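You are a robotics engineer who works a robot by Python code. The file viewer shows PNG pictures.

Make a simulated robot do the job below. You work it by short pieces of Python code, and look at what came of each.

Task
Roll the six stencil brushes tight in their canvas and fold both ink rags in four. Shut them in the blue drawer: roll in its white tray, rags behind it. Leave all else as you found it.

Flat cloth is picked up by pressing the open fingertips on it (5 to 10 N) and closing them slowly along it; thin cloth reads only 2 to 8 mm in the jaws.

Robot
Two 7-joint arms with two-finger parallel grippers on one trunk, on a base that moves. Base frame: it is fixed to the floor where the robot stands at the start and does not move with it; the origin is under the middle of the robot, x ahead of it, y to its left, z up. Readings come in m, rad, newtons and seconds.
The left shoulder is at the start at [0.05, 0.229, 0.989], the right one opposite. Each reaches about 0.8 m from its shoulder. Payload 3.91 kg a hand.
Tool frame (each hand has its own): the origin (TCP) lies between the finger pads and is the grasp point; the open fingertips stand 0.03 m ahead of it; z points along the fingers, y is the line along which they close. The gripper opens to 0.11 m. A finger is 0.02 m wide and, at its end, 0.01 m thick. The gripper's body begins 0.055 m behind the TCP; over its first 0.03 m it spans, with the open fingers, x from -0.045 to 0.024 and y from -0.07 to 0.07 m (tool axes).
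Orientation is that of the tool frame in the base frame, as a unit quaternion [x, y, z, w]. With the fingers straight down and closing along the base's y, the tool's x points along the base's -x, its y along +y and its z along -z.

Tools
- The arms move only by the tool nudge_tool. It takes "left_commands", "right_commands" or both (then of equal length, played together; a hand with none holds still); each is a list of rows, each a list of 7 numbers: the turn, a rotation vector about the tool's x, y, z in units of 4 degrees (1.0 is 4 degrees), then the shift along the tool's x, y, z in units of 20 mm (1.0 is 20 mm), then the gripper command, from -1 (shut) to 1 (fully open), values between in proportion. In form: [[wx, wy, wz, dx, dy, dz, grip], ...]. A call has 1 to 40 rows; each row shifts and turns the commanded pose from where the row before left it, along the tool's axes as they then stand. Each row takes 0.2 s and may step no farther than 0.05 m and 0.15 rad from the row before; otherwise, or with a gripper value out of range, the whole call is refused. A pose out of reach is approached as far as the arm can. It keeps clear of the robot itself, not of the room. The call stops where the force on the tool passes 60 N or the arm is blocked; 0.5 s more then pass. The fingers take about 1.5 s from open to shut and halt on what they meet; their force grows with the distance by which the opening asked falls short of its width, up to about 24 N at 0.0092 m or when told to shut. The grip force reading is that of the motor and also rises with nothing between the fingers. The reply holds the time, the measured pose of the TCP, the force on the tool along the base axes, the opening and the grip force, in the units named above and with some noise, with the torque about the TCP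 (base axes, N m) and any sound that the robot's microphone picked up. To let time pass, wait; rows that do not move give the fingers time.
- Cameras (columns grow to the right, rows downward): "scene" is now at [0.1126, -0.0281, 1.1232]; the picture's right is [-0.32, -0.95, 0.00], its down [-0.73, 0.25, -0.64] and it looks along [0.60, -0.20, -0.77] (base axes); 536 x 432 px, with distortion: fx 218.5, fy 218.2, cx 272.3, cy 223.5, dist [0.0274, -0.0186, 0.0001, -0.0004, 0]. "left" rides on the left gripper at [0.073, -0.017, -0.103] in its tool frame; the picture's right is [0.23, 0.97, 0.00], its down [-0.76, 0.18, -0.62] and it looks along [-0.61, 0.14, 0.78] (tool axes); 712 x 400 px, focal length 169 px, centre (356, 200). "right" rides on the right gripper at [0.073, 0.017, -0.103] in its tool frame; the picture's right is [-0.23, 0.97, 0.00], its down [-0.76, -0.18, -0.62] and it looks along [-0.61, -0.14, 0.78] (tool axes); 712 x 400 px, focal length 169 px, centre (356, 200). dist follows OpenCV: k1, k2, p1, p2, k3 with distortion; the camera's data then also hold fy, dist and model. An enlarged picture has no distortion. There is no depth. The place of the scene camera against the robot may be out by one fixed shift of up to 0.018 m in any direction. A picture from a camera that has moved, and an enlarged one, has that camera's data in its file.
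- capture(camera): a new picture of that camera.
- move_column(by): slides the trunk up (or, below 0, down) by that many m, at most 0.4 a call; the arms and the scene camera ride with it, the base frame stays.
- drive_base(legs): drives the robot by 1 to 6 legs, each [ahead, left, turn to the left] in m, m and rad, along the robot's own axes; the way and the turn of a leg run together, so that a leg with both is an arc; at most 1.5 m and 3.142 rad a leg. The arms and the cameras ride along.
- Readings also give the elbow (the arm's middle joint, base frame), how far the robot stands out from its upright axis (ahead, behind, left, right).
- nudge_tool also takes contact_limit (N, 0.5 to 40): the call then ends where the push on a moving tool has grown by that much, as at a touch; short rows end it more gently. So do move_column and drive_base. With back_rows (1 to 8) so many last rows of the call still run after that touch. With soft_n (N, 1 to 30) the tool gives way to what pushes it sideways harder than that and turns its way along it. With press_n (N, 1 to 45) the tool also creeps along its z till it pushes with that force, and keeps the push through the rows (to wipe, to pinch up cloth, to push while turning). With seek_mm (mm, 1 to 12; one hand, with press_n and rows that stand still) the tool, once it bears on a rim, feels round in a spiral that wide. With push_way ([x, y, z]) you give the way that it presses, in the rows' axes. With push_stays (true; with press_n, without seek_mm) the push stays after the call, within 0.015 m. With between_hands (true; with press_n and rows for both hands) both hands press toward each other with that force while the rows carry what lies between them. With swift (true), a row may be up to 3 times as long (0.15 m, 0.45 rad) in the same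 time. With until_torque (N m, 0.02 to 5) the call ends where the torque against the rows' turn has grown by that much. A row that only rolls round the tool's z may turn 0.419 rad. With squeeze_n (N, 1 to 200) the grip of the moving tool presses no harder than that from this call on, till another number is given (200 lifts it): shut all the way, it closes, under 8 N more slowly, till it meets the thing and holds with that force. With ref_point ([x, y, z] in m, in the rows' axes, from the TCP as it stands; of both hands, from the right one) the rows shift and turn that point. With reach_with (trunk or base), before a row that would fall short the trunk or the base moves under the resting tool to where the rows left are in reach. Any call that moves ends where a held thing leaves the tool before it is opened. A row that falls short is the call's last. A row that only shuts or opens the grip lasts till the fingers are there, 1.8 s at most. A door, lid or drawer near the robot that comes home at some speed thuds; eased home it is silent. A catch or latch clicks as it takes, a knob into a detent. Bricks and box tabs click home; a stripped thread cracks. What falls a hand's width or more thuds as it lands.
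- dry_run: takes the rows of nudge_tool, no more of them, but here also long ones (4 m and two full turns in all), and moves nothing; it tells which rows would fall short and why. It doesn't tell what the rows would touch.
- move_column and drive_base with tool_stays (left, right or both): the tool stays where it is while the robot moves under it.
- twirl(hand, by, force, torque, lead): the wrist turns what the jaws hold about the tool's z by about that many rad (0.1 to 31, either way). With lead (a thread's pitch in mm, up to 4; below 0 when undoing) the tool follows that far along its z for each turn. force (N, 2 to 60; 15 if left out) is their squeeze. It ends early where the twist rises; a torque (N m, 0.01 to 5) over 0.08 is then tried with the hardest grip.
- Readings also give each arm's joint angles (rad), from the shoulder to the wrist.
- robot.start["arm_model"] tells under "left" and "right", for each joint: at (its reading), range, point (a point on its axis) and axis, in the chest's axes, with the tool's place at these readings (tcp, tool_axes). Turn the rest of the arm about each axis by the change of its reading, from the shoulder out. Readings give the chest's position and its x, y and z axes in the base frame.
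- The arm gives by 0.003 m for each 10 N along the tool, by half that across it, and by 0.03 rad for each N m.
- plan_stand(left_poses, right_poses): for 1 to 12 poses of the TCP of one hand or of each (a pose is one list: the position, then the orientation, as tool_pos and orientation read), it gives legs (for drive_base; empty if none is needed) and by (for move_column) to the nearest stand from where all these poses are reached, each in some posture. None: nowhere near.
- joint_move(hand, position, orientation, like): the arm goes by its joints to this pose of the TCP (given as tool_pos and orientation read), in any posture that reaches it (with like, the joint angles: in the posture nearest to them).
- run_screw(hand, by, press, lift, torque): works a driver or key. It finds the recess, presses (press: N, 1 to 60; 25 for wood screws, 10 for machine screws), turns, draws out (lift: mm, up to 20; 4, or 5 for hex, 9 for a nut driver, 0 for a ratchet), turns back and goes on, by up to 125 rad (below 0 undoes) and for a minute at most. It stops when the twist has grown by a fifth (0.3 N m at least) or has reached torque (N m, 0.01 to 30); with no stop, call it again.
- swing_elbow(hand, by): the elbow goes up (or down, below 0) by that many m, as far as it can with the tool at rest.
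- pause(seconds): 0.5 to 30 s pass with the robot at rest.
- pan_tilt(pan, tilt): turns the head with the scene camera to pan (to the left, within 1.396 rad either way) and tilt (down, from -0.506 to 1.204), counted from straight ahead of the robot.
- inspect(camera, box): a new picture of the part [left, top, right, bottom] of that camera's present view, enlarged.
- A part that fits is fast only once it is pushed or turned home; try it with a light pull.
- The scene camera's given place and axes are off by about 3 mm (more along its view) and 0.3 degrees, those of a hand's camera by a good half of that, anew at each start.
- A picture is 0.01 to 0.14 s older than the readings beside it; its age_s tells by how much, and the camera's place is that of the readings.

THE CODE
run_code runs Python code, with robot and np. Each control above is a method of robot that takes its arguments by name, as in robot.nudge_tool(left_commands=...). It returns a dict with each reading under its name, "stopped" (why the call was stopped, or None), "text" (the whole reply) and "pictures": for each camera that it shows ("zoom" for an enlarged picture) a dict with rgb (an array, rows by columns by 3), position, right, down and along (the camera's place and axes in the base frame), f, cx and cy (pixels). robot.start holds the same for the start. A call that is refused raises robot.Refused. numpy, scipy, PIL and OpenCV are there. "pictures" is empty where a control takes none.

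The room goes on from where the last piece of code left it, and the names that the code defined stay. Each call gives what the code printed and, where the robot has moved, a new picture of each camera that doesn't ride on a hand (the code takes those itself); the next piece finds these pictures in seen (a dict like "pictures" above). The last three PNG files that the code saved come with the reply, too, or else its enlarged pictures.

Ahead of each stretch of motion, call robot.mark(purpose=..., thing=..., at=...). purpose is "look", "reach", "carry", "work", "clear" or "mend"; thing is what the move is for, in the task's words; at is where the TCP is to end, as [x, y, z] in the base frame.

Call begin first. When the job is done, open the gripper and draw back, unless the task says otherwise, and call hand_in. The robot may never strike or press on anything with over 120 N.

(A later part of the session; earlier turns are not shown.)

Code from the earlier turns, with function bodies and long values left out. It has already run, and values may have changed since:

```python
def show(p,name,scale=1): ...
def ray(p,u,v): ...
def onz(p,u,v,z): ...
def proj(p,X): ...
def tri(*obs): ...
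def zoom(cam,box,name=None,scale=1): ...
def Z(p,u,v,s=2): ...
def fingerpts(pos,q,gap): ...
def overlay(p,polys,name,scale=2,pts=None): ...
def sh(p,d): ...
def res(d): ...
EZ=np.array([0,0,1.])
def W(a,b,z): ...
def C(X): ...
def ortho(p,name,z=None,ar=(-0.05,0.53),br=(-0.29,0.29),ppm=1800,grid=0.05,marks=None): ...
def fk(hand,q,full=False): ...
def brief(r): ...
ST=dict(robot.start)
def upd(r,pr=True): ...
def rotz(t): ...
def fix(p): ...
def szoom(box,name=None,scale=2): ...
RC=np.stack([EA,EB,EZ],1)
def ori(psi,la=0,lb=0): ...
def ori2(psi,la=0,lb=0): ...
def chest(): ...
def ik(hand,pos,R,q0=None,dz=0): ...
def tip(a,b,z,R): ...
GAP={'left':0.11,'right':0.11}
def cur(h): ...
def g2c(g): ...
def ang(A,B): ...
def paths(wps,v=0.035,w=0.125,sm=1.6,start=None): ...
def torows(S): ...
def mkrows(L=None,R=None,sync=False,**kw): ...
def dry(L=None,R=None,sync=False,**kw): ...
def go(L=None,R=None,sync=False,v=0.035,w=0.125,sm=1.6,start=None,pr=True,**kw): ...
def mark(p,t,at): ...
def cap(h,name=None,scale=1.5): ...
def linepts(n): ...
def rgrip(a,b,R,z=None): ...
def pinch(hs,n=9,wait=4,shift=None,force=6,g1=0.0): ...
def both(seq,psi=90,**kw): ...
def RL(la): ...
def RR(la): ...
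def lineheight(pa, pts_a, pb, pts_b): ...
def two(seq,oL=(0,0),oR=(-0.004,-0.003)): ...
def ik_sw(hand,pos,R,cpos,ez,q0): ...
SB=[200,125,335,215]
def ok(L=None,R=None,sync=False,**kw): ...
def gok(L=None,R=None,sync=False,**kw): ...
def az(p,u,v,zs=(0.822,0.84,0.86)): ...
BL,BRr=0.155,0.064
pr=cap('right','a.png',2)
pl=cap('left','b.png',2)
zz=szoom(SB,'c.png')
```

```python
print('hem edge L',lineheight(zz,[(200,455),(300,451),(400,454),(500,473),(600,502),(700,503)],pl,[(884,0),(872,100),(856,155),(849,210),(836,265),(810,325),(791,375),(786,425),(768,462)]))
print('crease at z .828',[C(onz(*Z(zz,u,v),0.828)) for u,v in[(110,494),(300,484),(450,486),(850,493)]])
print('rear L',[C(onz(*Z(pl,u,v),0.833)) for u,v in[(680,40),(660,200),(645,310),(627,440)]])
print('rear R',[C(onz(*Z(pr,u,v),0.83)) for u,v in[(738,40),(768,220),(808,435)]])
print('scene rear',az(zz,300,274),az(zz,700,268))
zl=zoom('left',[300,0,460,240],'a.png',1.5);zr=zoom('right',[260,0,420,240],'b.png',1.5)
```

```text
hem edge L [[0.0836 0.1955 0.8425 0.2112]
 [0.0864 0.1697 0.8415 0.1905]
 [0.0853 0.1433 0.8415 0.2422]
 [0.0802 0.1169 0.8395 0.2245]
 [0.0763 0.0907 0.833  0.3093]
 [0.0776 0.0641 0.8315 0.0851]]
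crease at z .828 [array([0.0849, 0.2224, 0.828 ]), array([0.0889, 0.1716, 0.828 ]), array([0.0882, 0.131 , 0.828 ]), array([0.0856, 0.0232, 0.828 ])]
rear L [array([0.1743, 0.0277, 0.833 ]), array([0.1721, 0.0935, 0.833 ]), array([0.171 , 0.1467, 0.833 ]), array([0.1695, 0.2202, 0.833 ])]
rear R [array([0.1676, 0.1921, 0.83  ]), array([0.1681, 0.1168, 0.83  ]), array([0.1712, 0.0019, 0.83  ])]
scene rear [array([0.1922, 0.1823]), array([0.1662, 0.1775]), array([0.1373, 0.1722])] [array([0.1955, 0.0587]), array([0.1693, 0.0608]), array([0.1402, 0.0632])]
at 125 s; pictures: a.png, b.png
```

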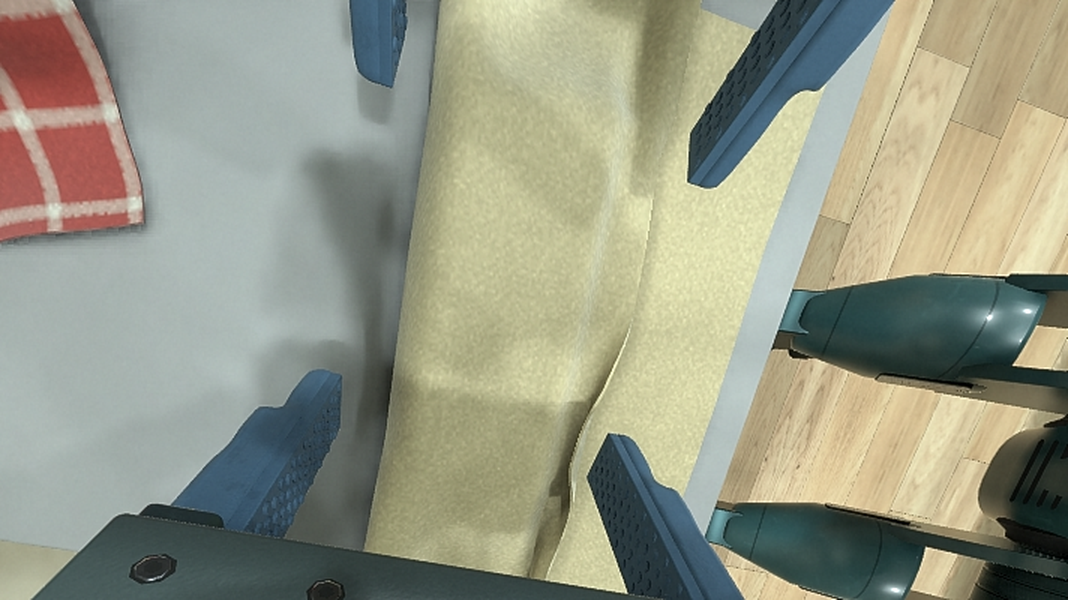

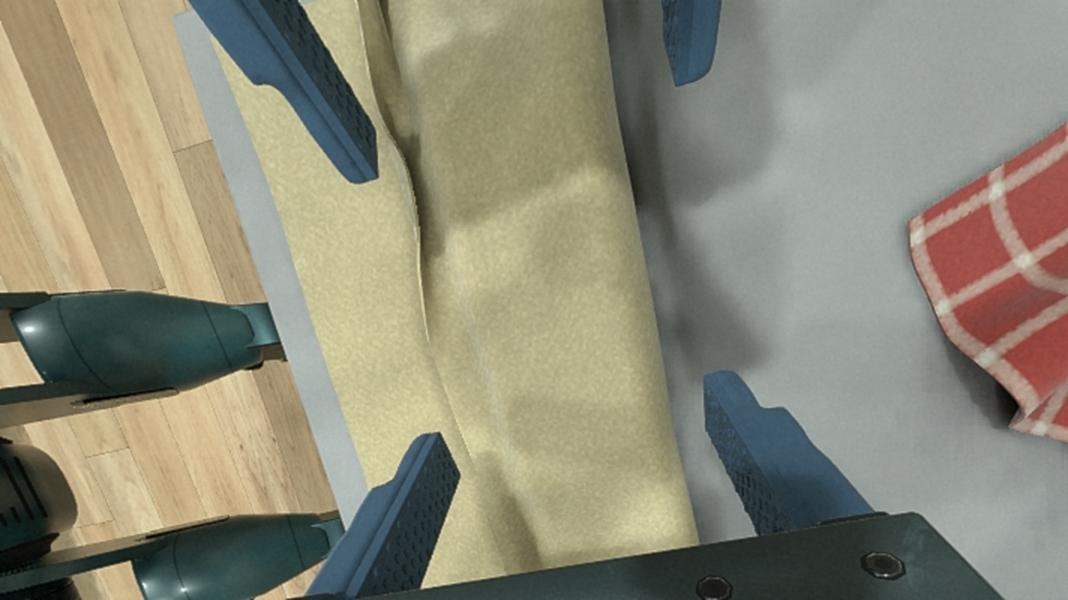

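```python
mark('reach','canvas bundle',tip(0.132,BRr,0.826,RR(0)))
gok(*two([(0.1425,0.846,0,0.086,3),(0.1365,0.836,0,0.086,3)]),sync=True,sm=1,pr=False)
gok(*two([(0.136,0.824,0,0.086,6)]),sync=True,sm=0,contact_limit=2)
pr=cap('right','a.png',2);pl=cap('left','b.png',2);zz=szoom(SB,'c.png')
```

```text
rows 6 t=128.6 stop stopped in row 6 (left hand): the force on the tool changed by as much as was asked; the commanded pose now lies on the row's line, as far along as the tool got
  l tip [0.1358 0.1551 0.829 ] err [-0.1  0.1  5. ] 0.3deg F [-0.   0.3  1.2] gap 0.0861 gf 0.0 q [ 1.27  0.46 -1.06  1.43 -1.62  1.55 -0.68]
  r tip [0.1328 0.0638 0.8248] err [ 0.7 -0.1  3.8] 0.3deg F [-0.5 -0.   0.5] gap 0.0859 gf 0.0 q [ 1.75  0.48 -1.82  1.44 -1.1   1.09 -0.72]
   ["left joints allow a turn about the tool's z of: [2.269, -3.665]", "right joints allow a turn about the tool's z of: [4.189, -2.269]", "stopped in row 6 (left hand): the force on the tool changed by as much as was asked; the commanded pose now lies on the row's line, as far along as the tool got"]
at 129 s; pictures: scene, a.png, b.png, c.png
```

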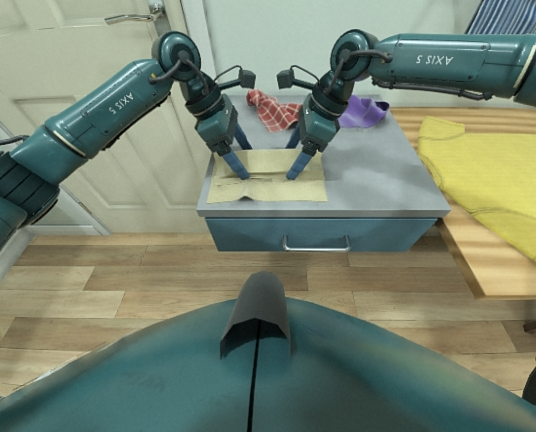

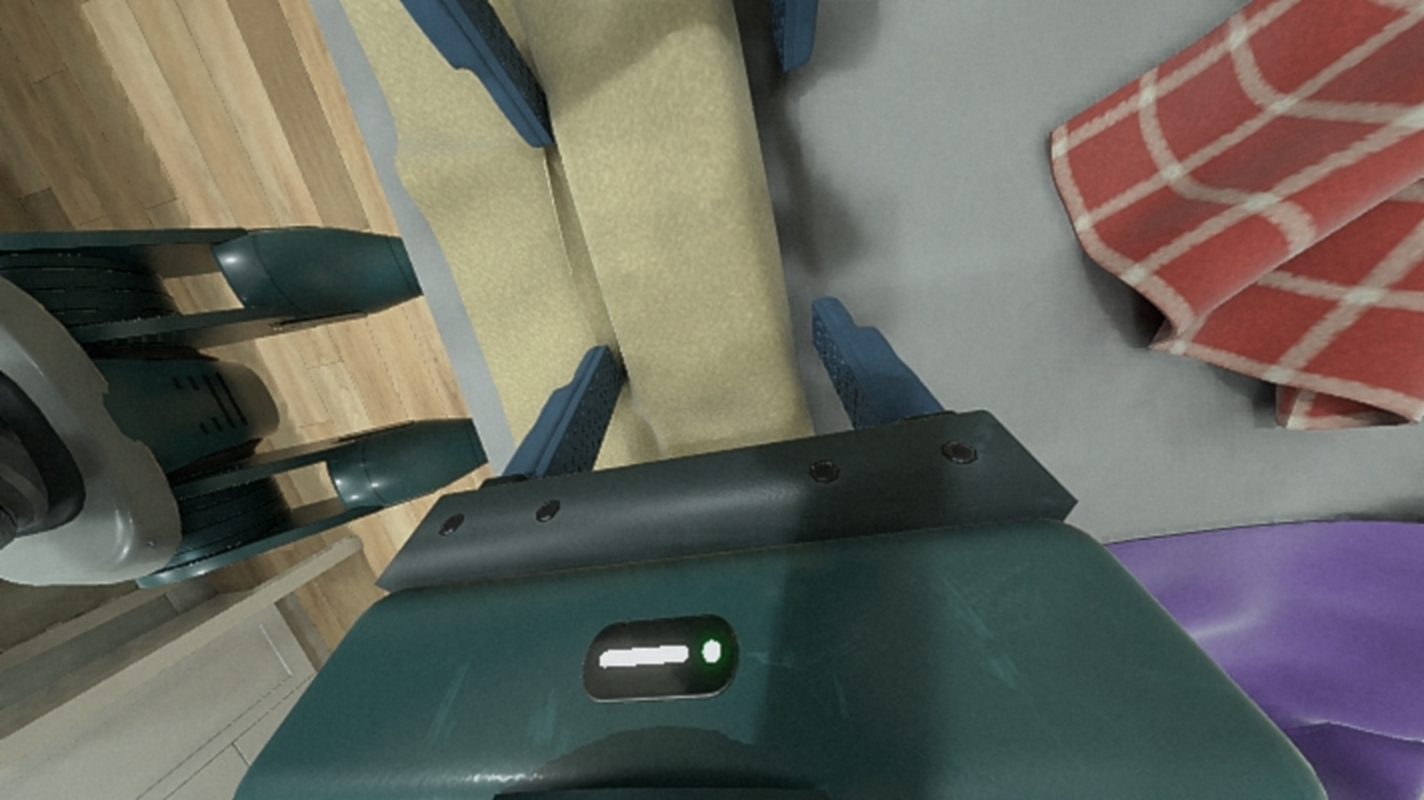

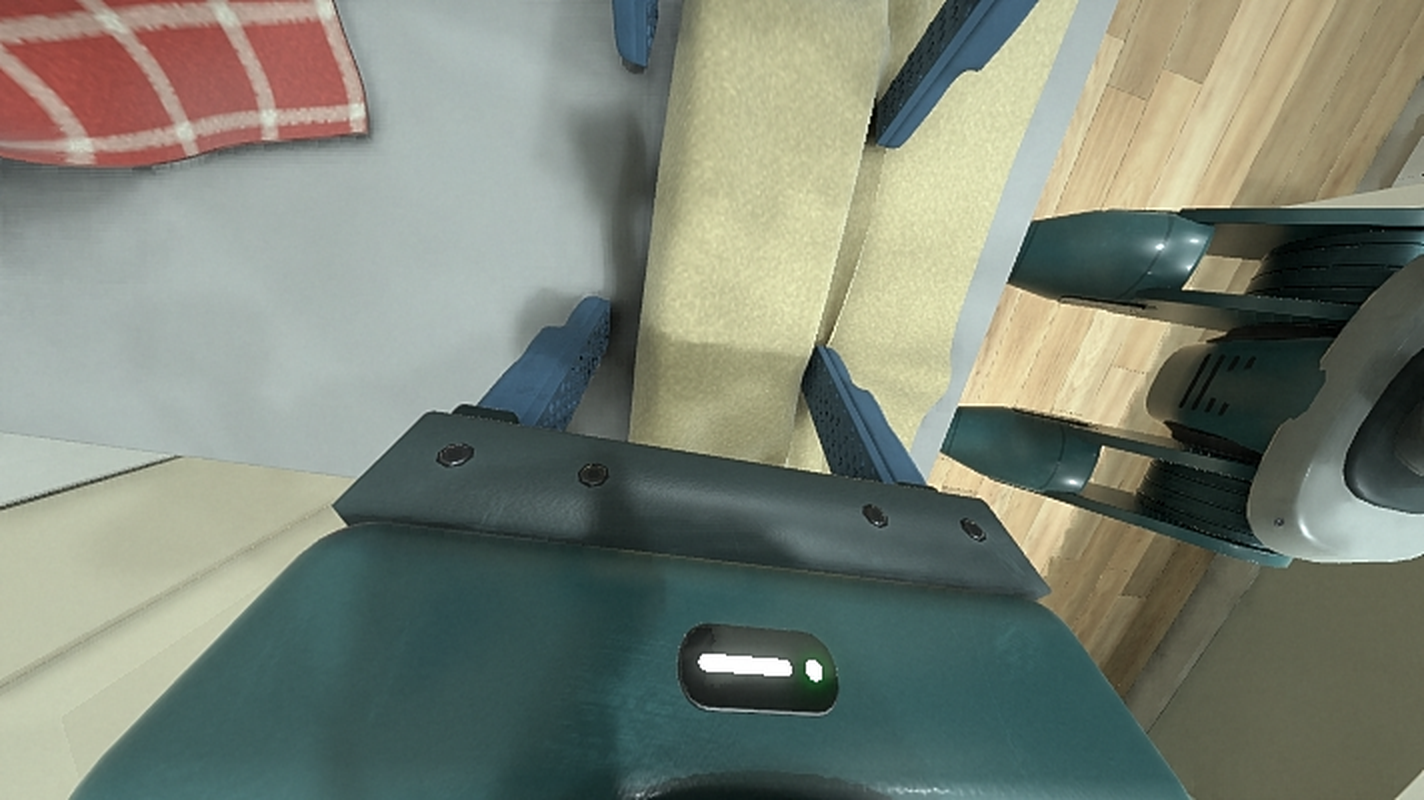

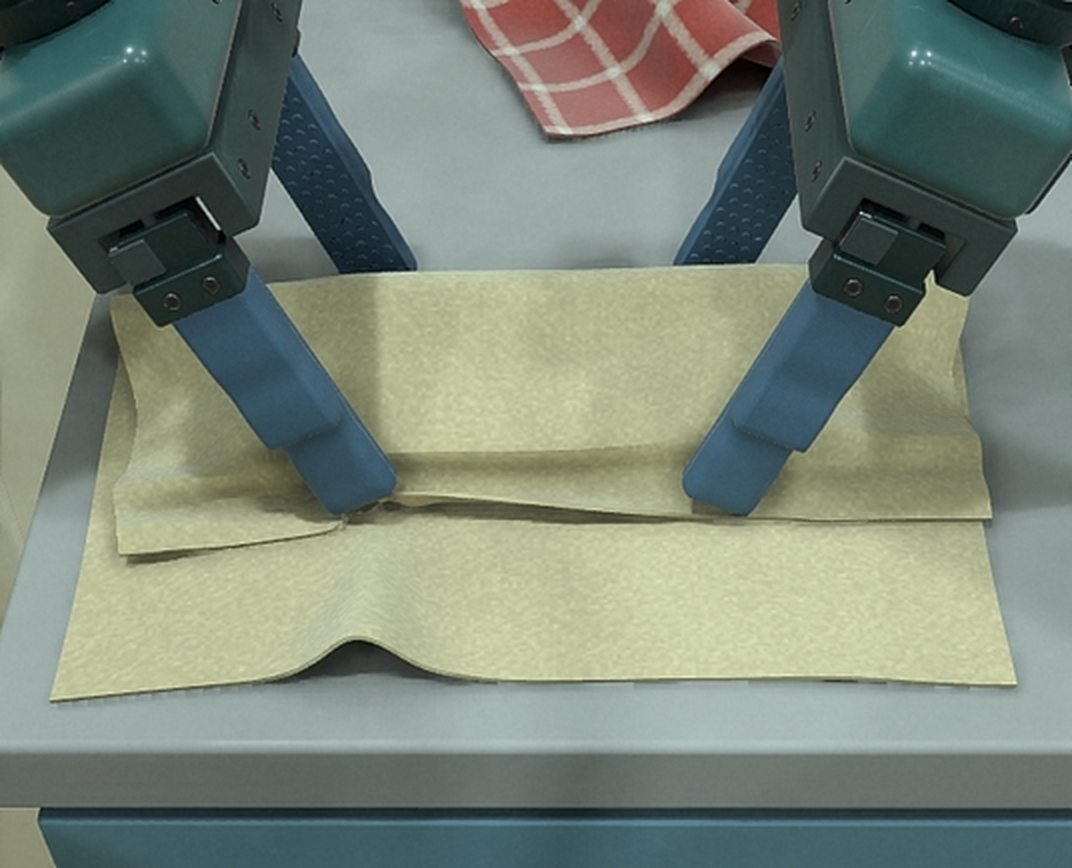

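```python
mark('work','canvas: squeeze the bundle tight',tip(0.147,BRr,0.827,RR(0)))
oR=(-0.0035,-0.004)
gok(*two([(0.136,0.8305,0,0.080,1),(0.148,0.8305,0,0.05,10),(0.148,0.8305,0,0.05,1)],oR=oR),sync=True,sm=0)
pr=cap('right','a.png',2);pl=cap('left','b.png',2);zz=szoom(SB,'c.png')
```

```text
rows 12 t=131.1 stop None
  l tip [0.1485 0.1549 0.8306] err [ 0.5 -0.1  0.1] 0.2deg F [-0.2  0.   0. ] gap 0.0504 gf 0.1 q [ 1.29  0.44 -1.07  1.37 -1.62  1.55 -0.72]
  r tip [0.1447 0.0637 0.827 ] err [ 0.3 -0.2  0.5] 0.3deg F [-0.4 -0.1  0. ] gap 0.0500 gf 0.1 q [ 1.74  0.46 -1.81  1.37 -1.09  1.12 -0.77]
   ["left joints allow a turn about the tool's z of: [2.269, -3.665]", "right joints allow a turn about the tool's z of: [4.189, -2.269]"]
at 131 s; pictures: scene, a.png, b.png, c.png
```

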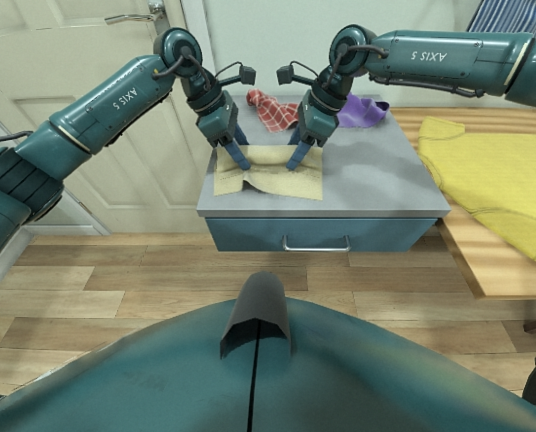

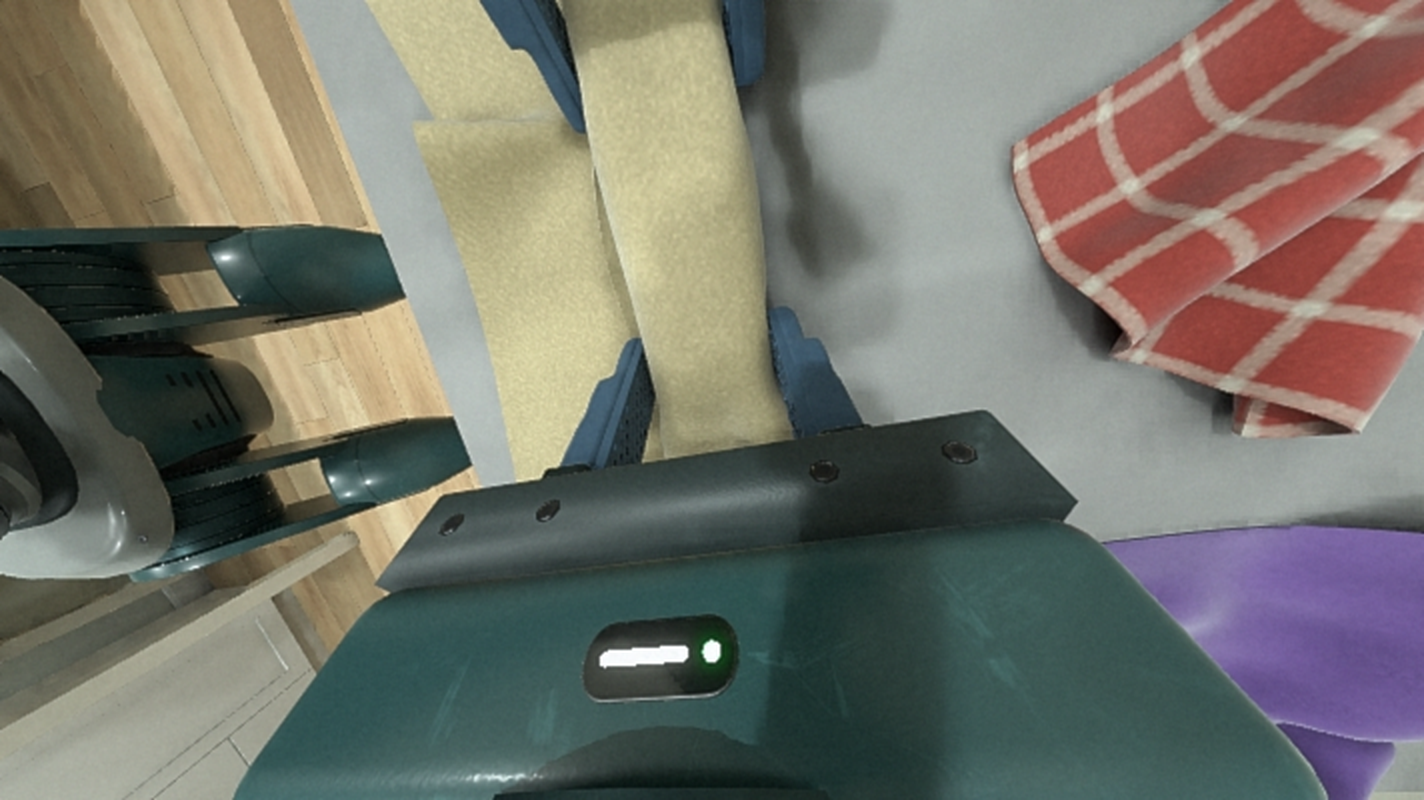

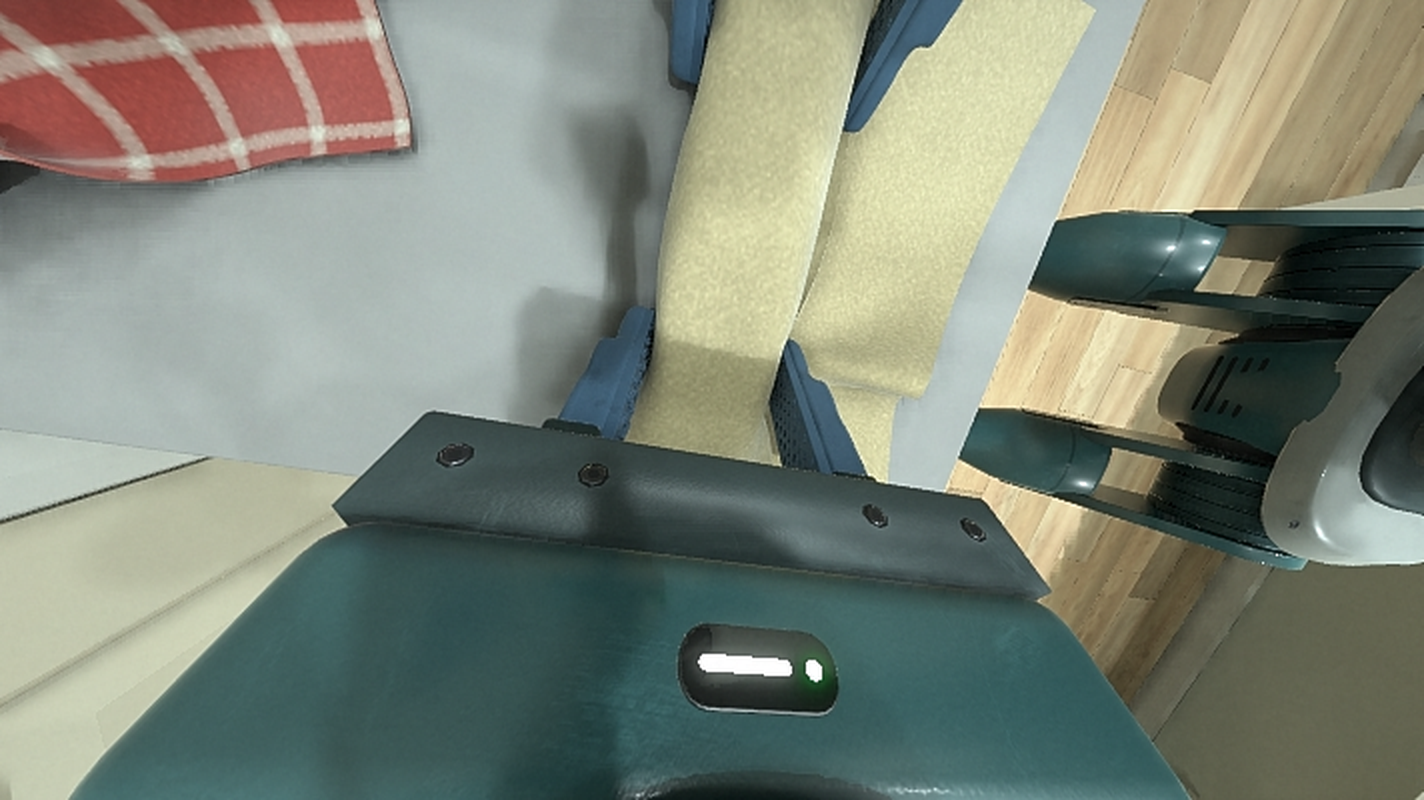

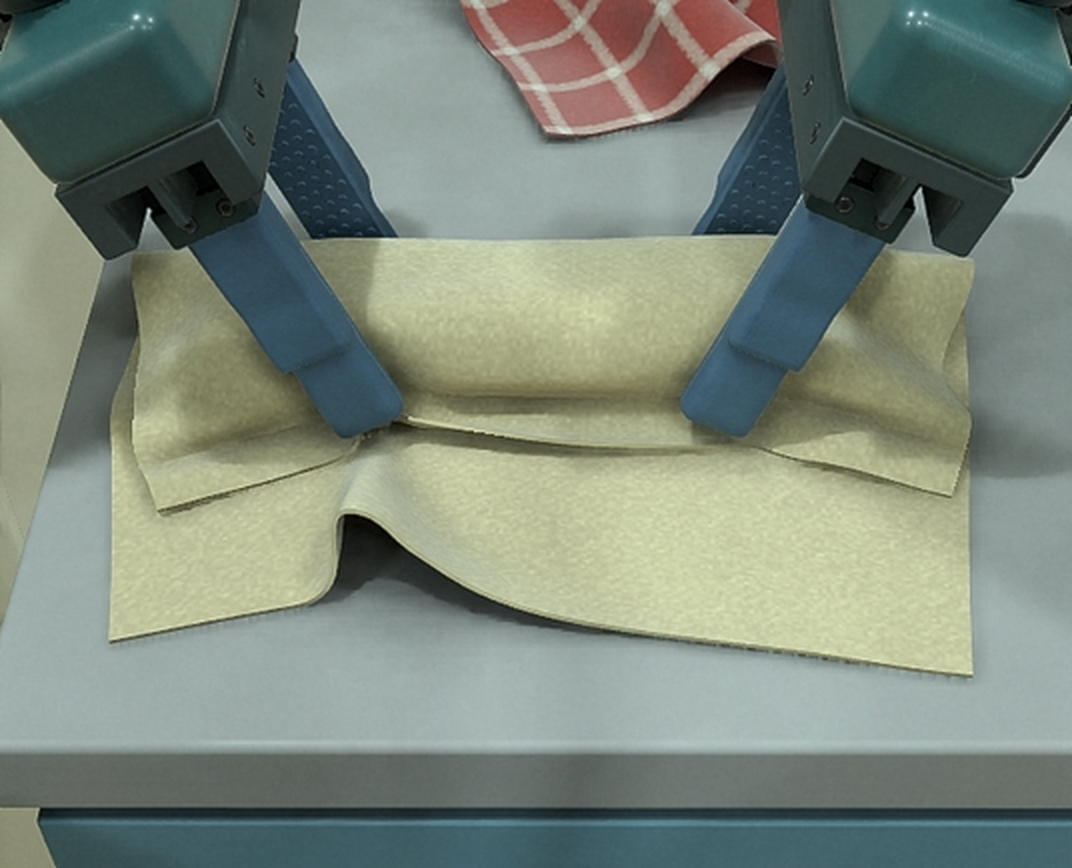

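```python
gok(R=[(tip(0.148,BRr,0.827,RR(0)),RR(0),0.036,4),(None,None,0.02,3),(None,None,0.02,1)],sm=0)
zz=szoom(SB,'c.png');pl=cap('left','b.png',2)
```

```text
rows 8 t=133.2 stop None
  r tip [0.1478 0.0637 0.828 ] err [-0.3 -0.4  0.9] 0.4deg F [-0.6  0.1  2.3] gap 0.0395 gf 22.2 q [ 1.74  0.46 -1.8   1.36 -1.09  1.12 -0.77]
   ["right joints allow a turn about the tool's z of: [4.189, -2.269]"]
at 134 s; pictures: scene, c.png, b.png
```

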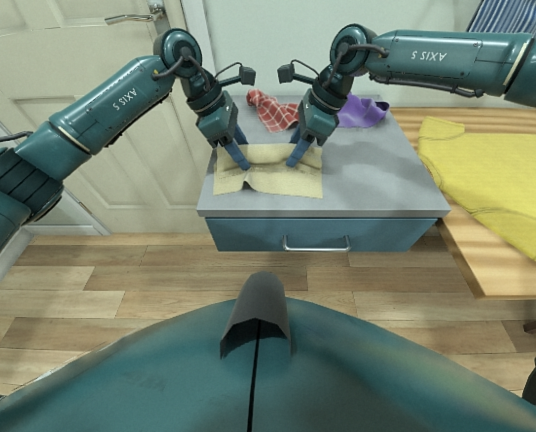

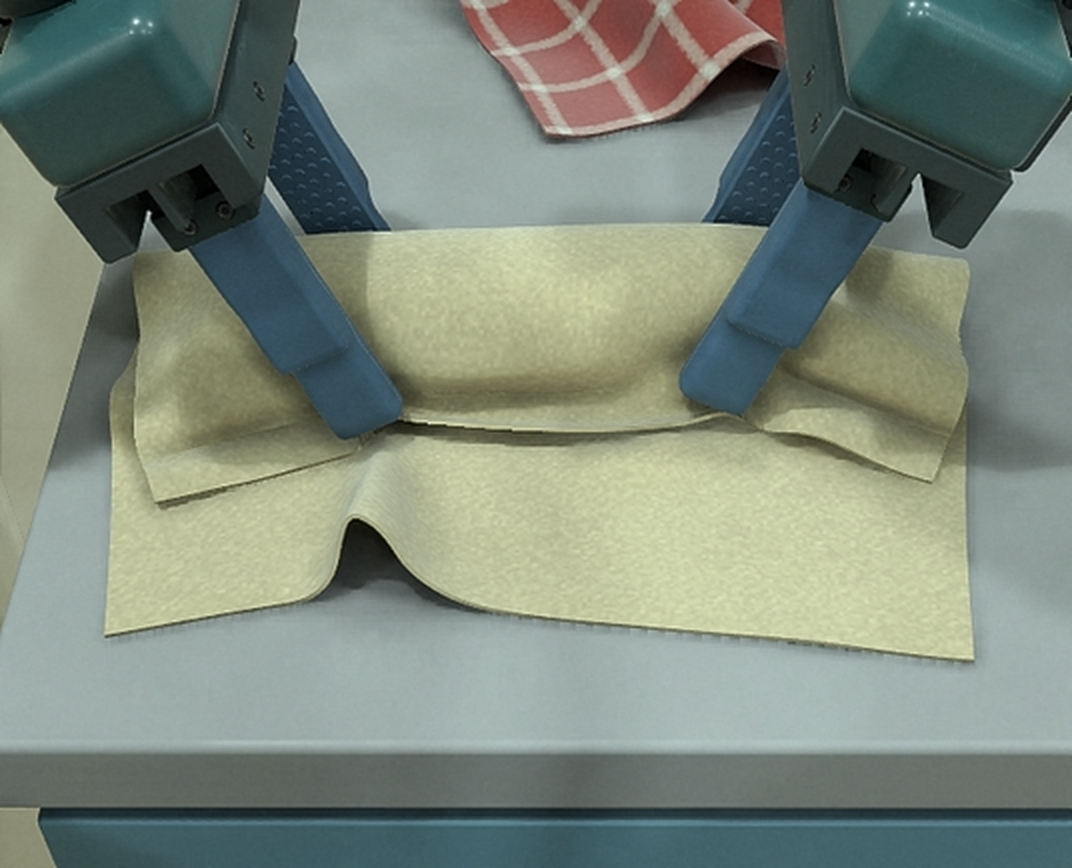

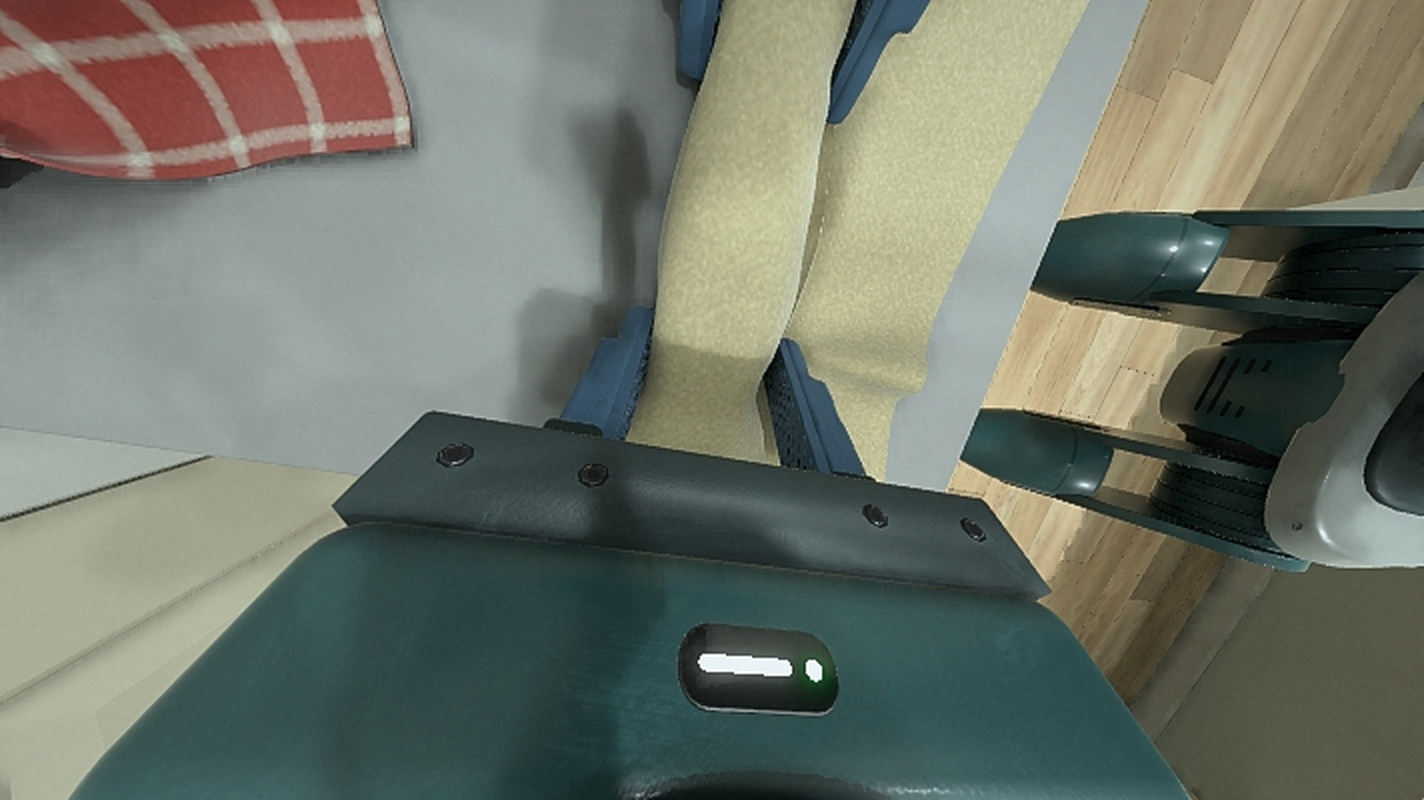

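```python
mark('mend','canvas: pleat in the tail',tip(0.128,0.16,0.829,RL(-2)))
R2=RL(-2)
gok(L=[(tip(0.149,BL,0.839,R2),R2,0.054,1.5),(tip(0.152,0.16,0.838,R2),R2,0.105,4),(tip(0.152,0.16,0.8315,R2),R2,0.105,2)],
    R=[(tip(0.148,BRr,0.832,RR(0)),RR(0),0.02,2)],sm=1)
def drag(h,d,n,force=2,wait=4):
    Rm=cur(h)[1];s=Rm.T@(RC@np.array(d,float))/0.02/n;g=g2c(GAP[h])
    rows=[[0,0,0,0,0,0,g]]*wait+[[0,0,0]+[float(x) for x in s]+[g]]*n
    r=upd(robot.nudge_tool(**{h+'_commands':rows},press_n=force,push_way=[float(x) for x in Rm.T@-EZ]),False)
    p,Rm=cur(h);print(r['stopped'],'tip',C(p+0.03*Rm[:,2]),'F',np.round(RC.T@np.array(ST[h+'_wrist_force']),1))
drag('left',[-0.024,0.003,0],6,force=2.5)
zz=szoom(SB,'c.png');pl=cap('left','b.png',2)
```

```text
rows 9 t=136.0 stop None
  l tip [0.1523 0.1593 0.8319] err [ 0.2 -0.7  0.4] 0.1deg F [0.1 0.  0. ] gap 0.1050 gf 0.0 q [ 1.29  0.45 -1.07  1.39 -1.64  1.53 -0.72]
  r tip [0.1479 0.0642 0.831 ] err [-0.   0.1 -1.1] 0.3deg F [-0.4 -0.1 -0.5] gap 0.0393 gf 22.6 q [ 1.74  0.45 -1.8   1.35 -1.08  1.13 -0.78]
   ["left joints allow a turn about the tool's z of: [2.269, -3.665]", "right joints allow a turn about the tool's z of: [4.189, -2.269]"]
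None tip [0.1284 0.1631 0.8301] F [ 1.4 -0.8  2.7]
at 139 s; pictures: scene, c.png, b.png
```

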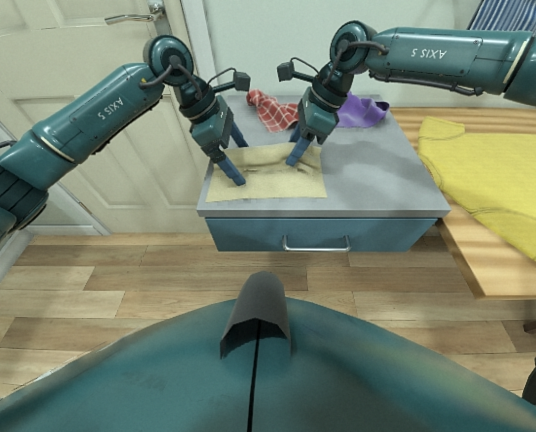

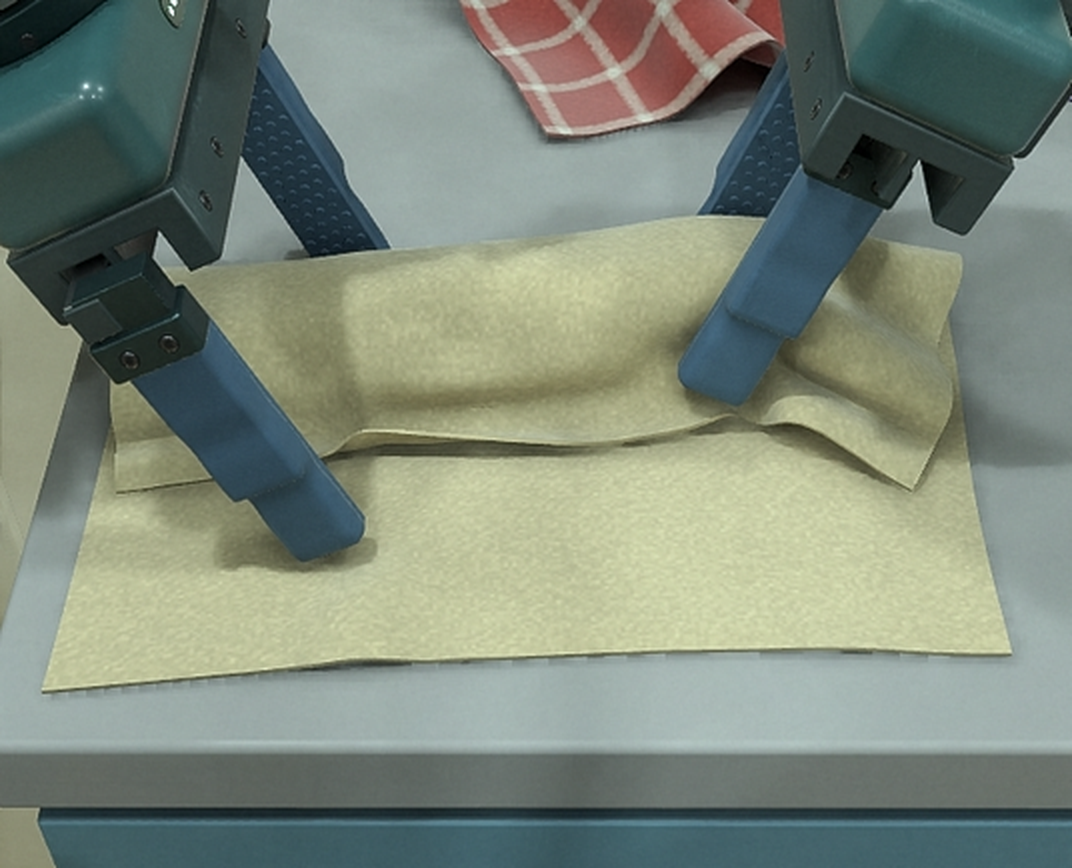

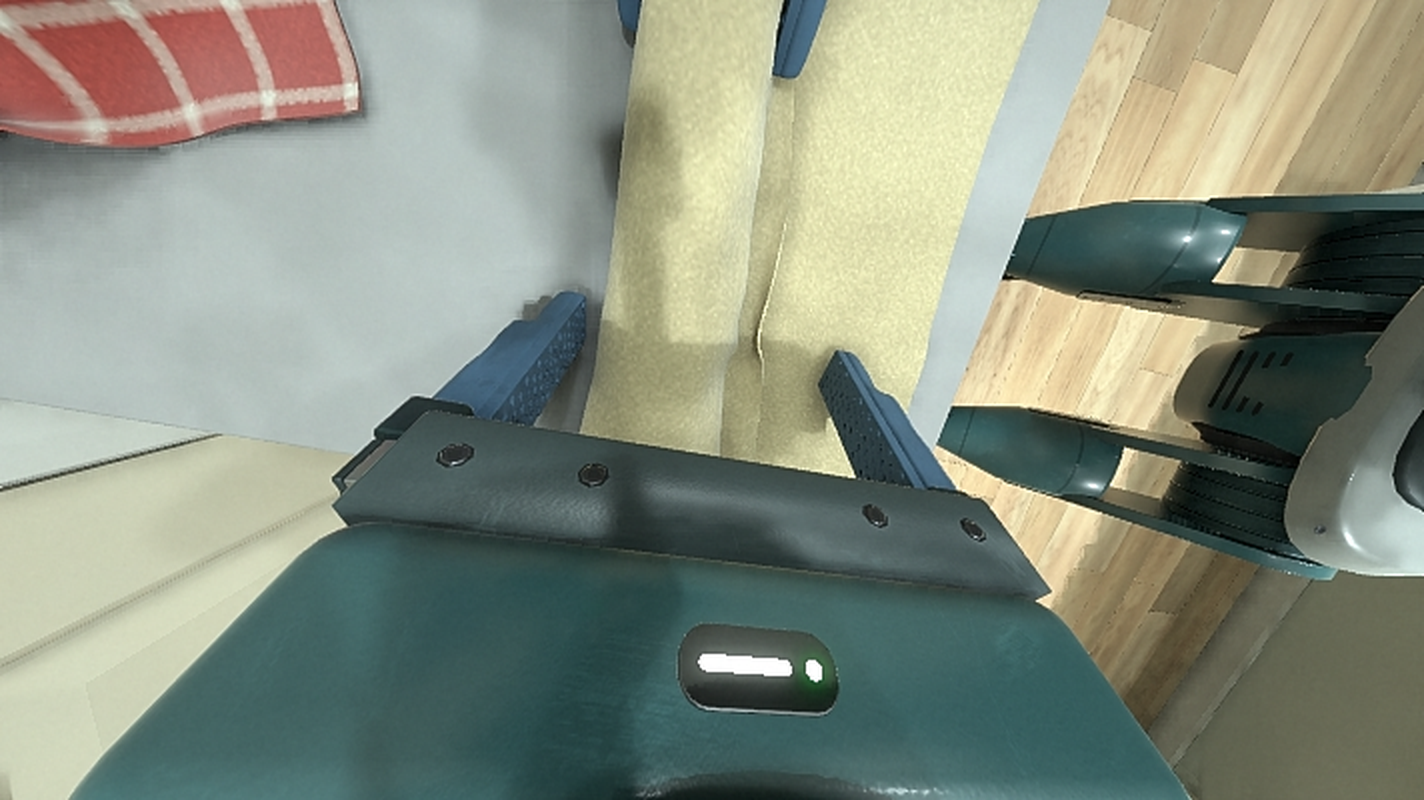

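```python
mark('work','canvas: squeeze the bundle tight',tip(0.151,BL,0.834,RL(0)))
gok(L=[(tip(0.130,0.161,0.8375,R2),R2,0.10,1.5),(tip(0.140,BL,0.8345,RL(0)),RL(0),0.075,3),(tip(0.151,BL,0.8335,RL(0)),RL(0),0.042,6),(None,None,0.02,3),(None,None,0.02,1)],sm=0)
print(ST['right_finger_gap'],ST['right_gripper_force'])
zz=szoom(SB,'c.png');pl=cap('left','b.png',2)
```

```text
rows 15 t=142.6 stop None
  l tip [0.1501 0.1546 0.8325] err [-0.8 -0.3 -1. ] 0.3deg F [-0.9  0.7  2.3] gap 0.0395 gf 23.2 q [ 1.3   0.43 -1.07  1.36 -1.61  1.55 -0.72]
   ["left joints allow a turn about the tool's z of: [2.269, -3.665]"]
0.0395 21.7
at 143 s; pictures: scene, c.png, b.png
```

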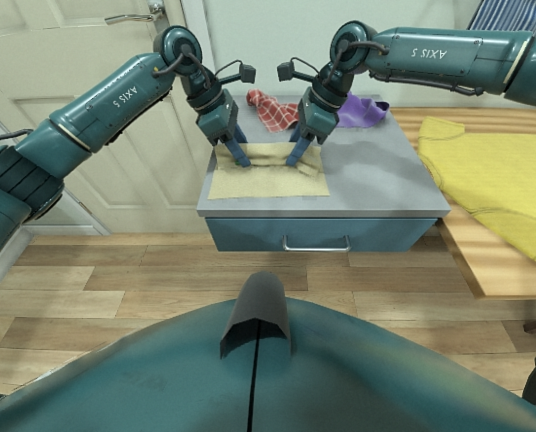

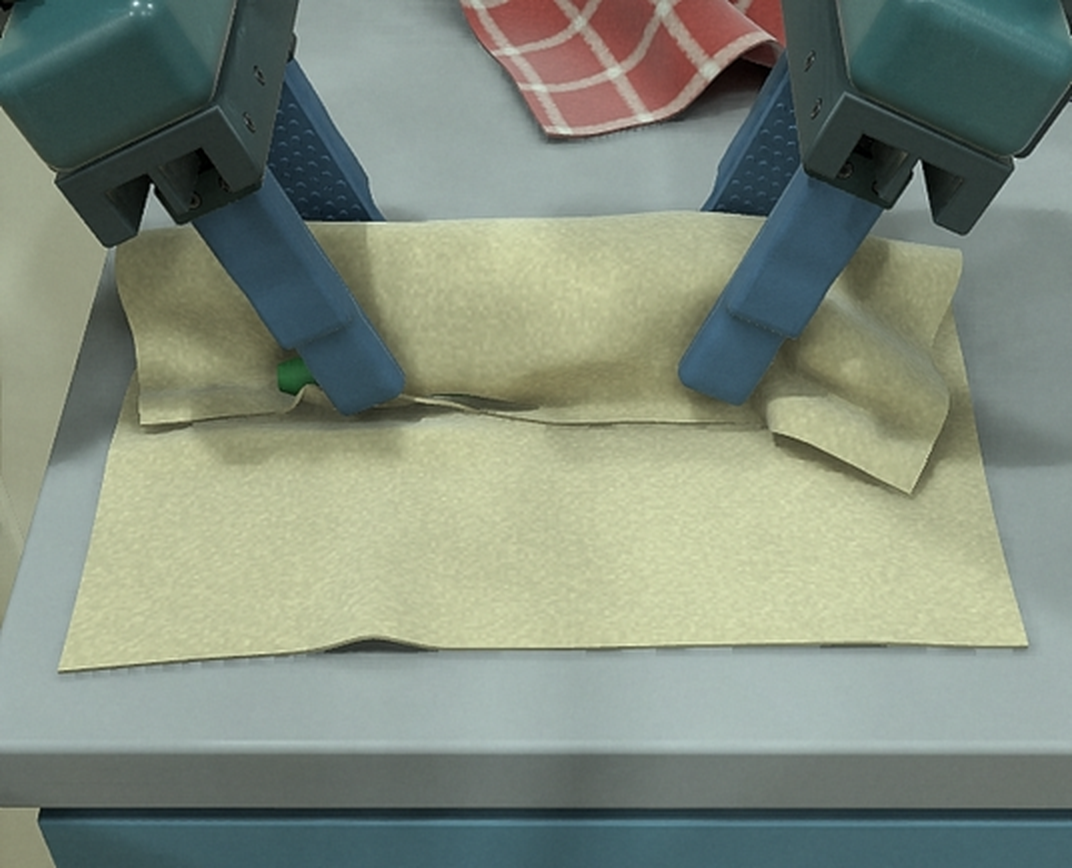

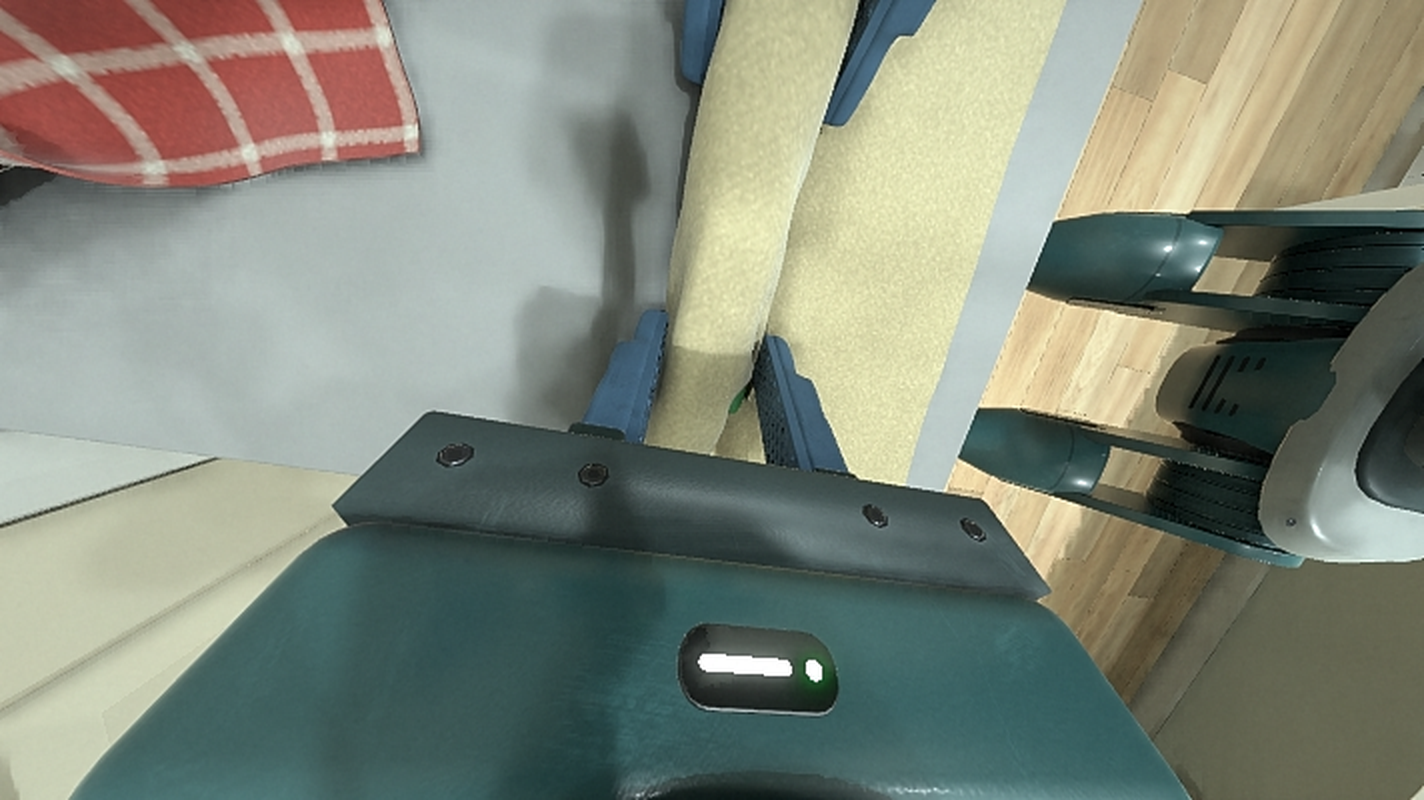

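```python
z3=szoom([222,152,272,182],'a.png');zl=zoom('left',[330,150,420,240],'b.png',1.5);zr=zoom('right',[270,0,400,100],'c.png',1.5)
print(C(tri(Z(zz,284,376),Z(pl,733,408))[0]))
```

```text
[0.1337 0.1814 0.8296]
at 148 s; pictures: a.png, b.png, c.png
```

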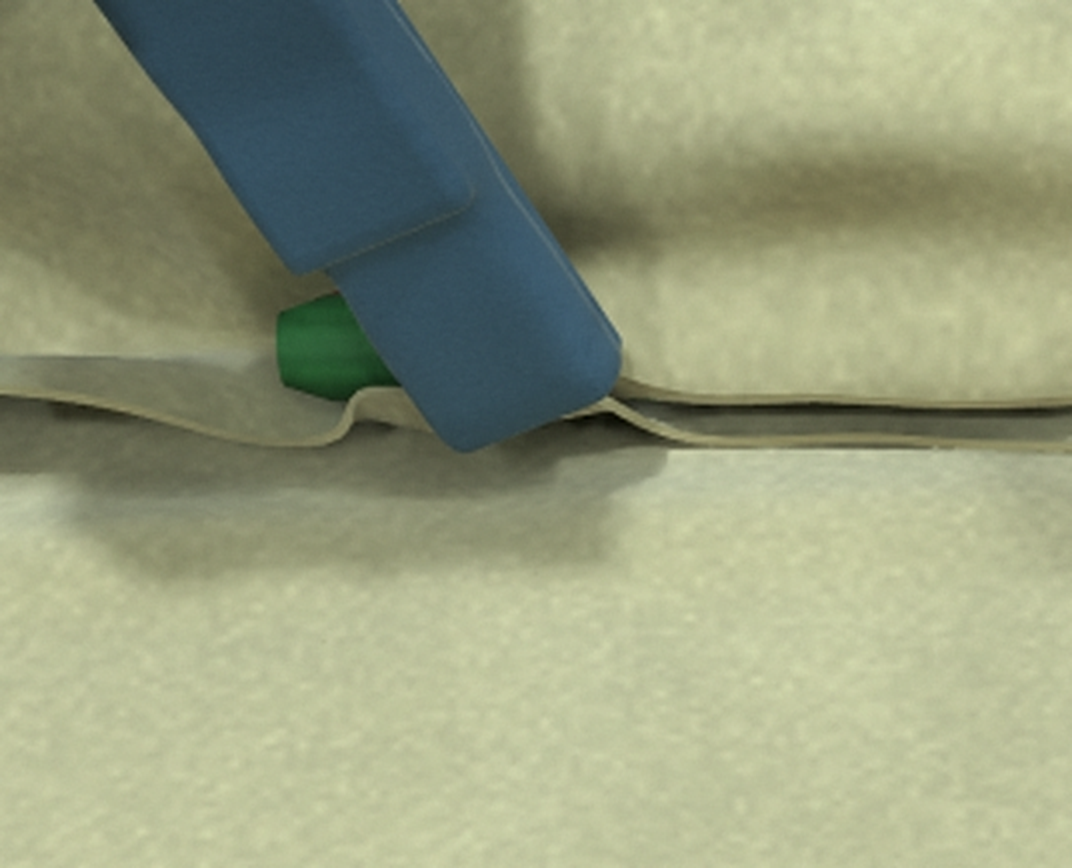

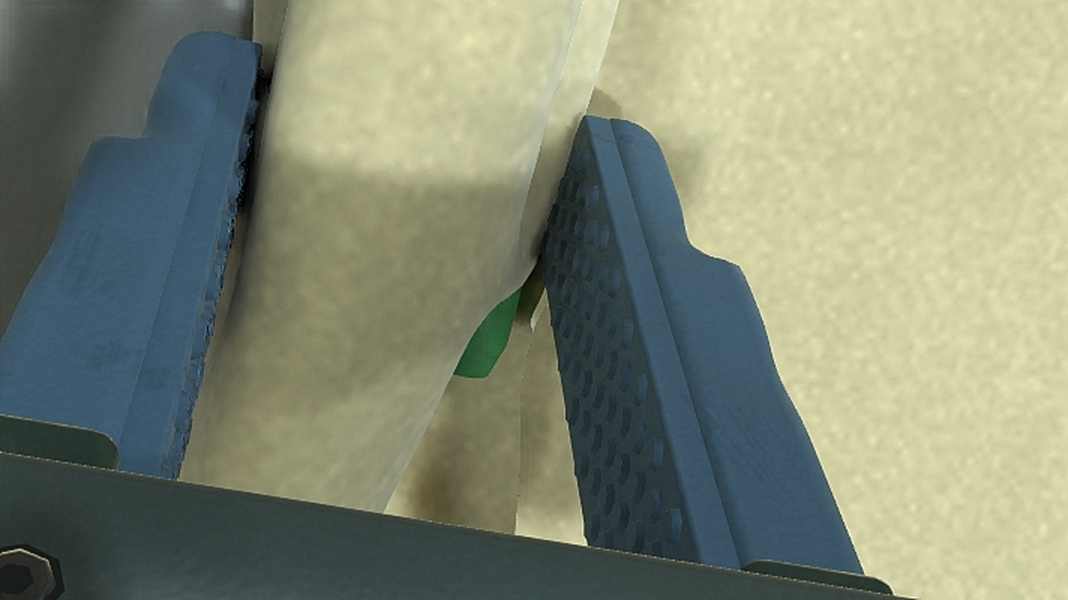

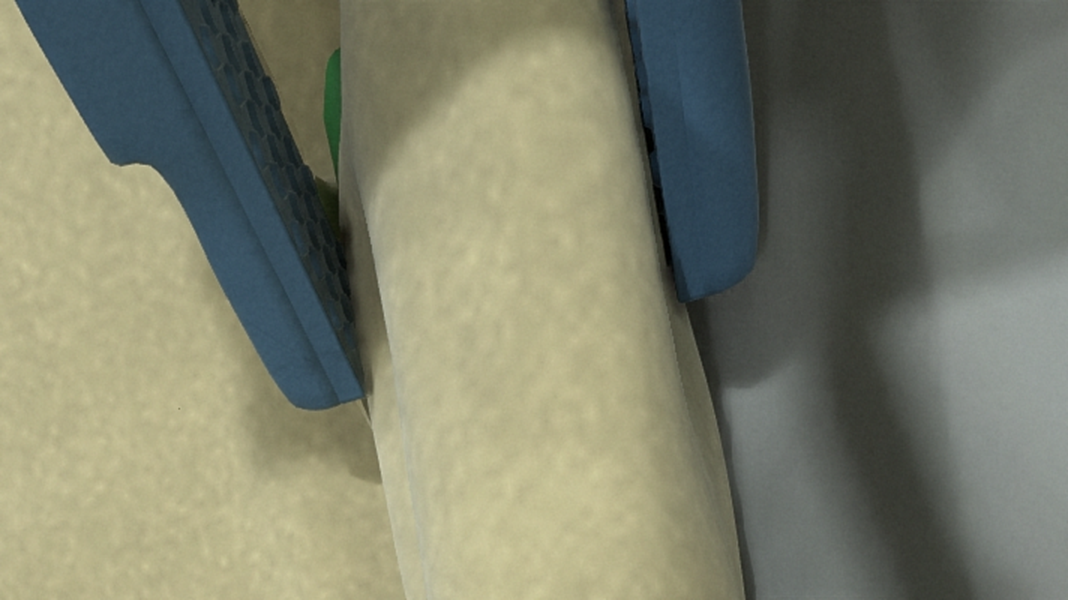

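```python
mark('mend','canvas: green brush tail outside the flap',tip(0.146,BL,0.835,RL(0)))
gok(L=[(tip(0.146,BL,0.8345,RL(0)),RL(0),0.066,4),(None,None,0.066,2)],sm=0)
z3=szoom([210,140,290,190],'a.png');zl=zoom('left',[310,120,440,240],'b.png',1.5);zr=zoom('right',[250,0,400,110],'c.png',1.5)
```

```text
rows 6 t=149.6 stop None
  l tip [0.1469 0.1554 0.8336] err [ 0.8  0.4 -0.9] 0.2deg F [ 0.2 -0.5 -0.1] gap 0.0657 gf 0.1 q [ 1.29  0.44 -1.07  1.38 -1.61  1.55 -0.7 ]
   ["left joints allow a turn about the tool's z of: [2.269, -3.665]"]
at 150 s; pictures: scene, a.png, b.png, c.png
```

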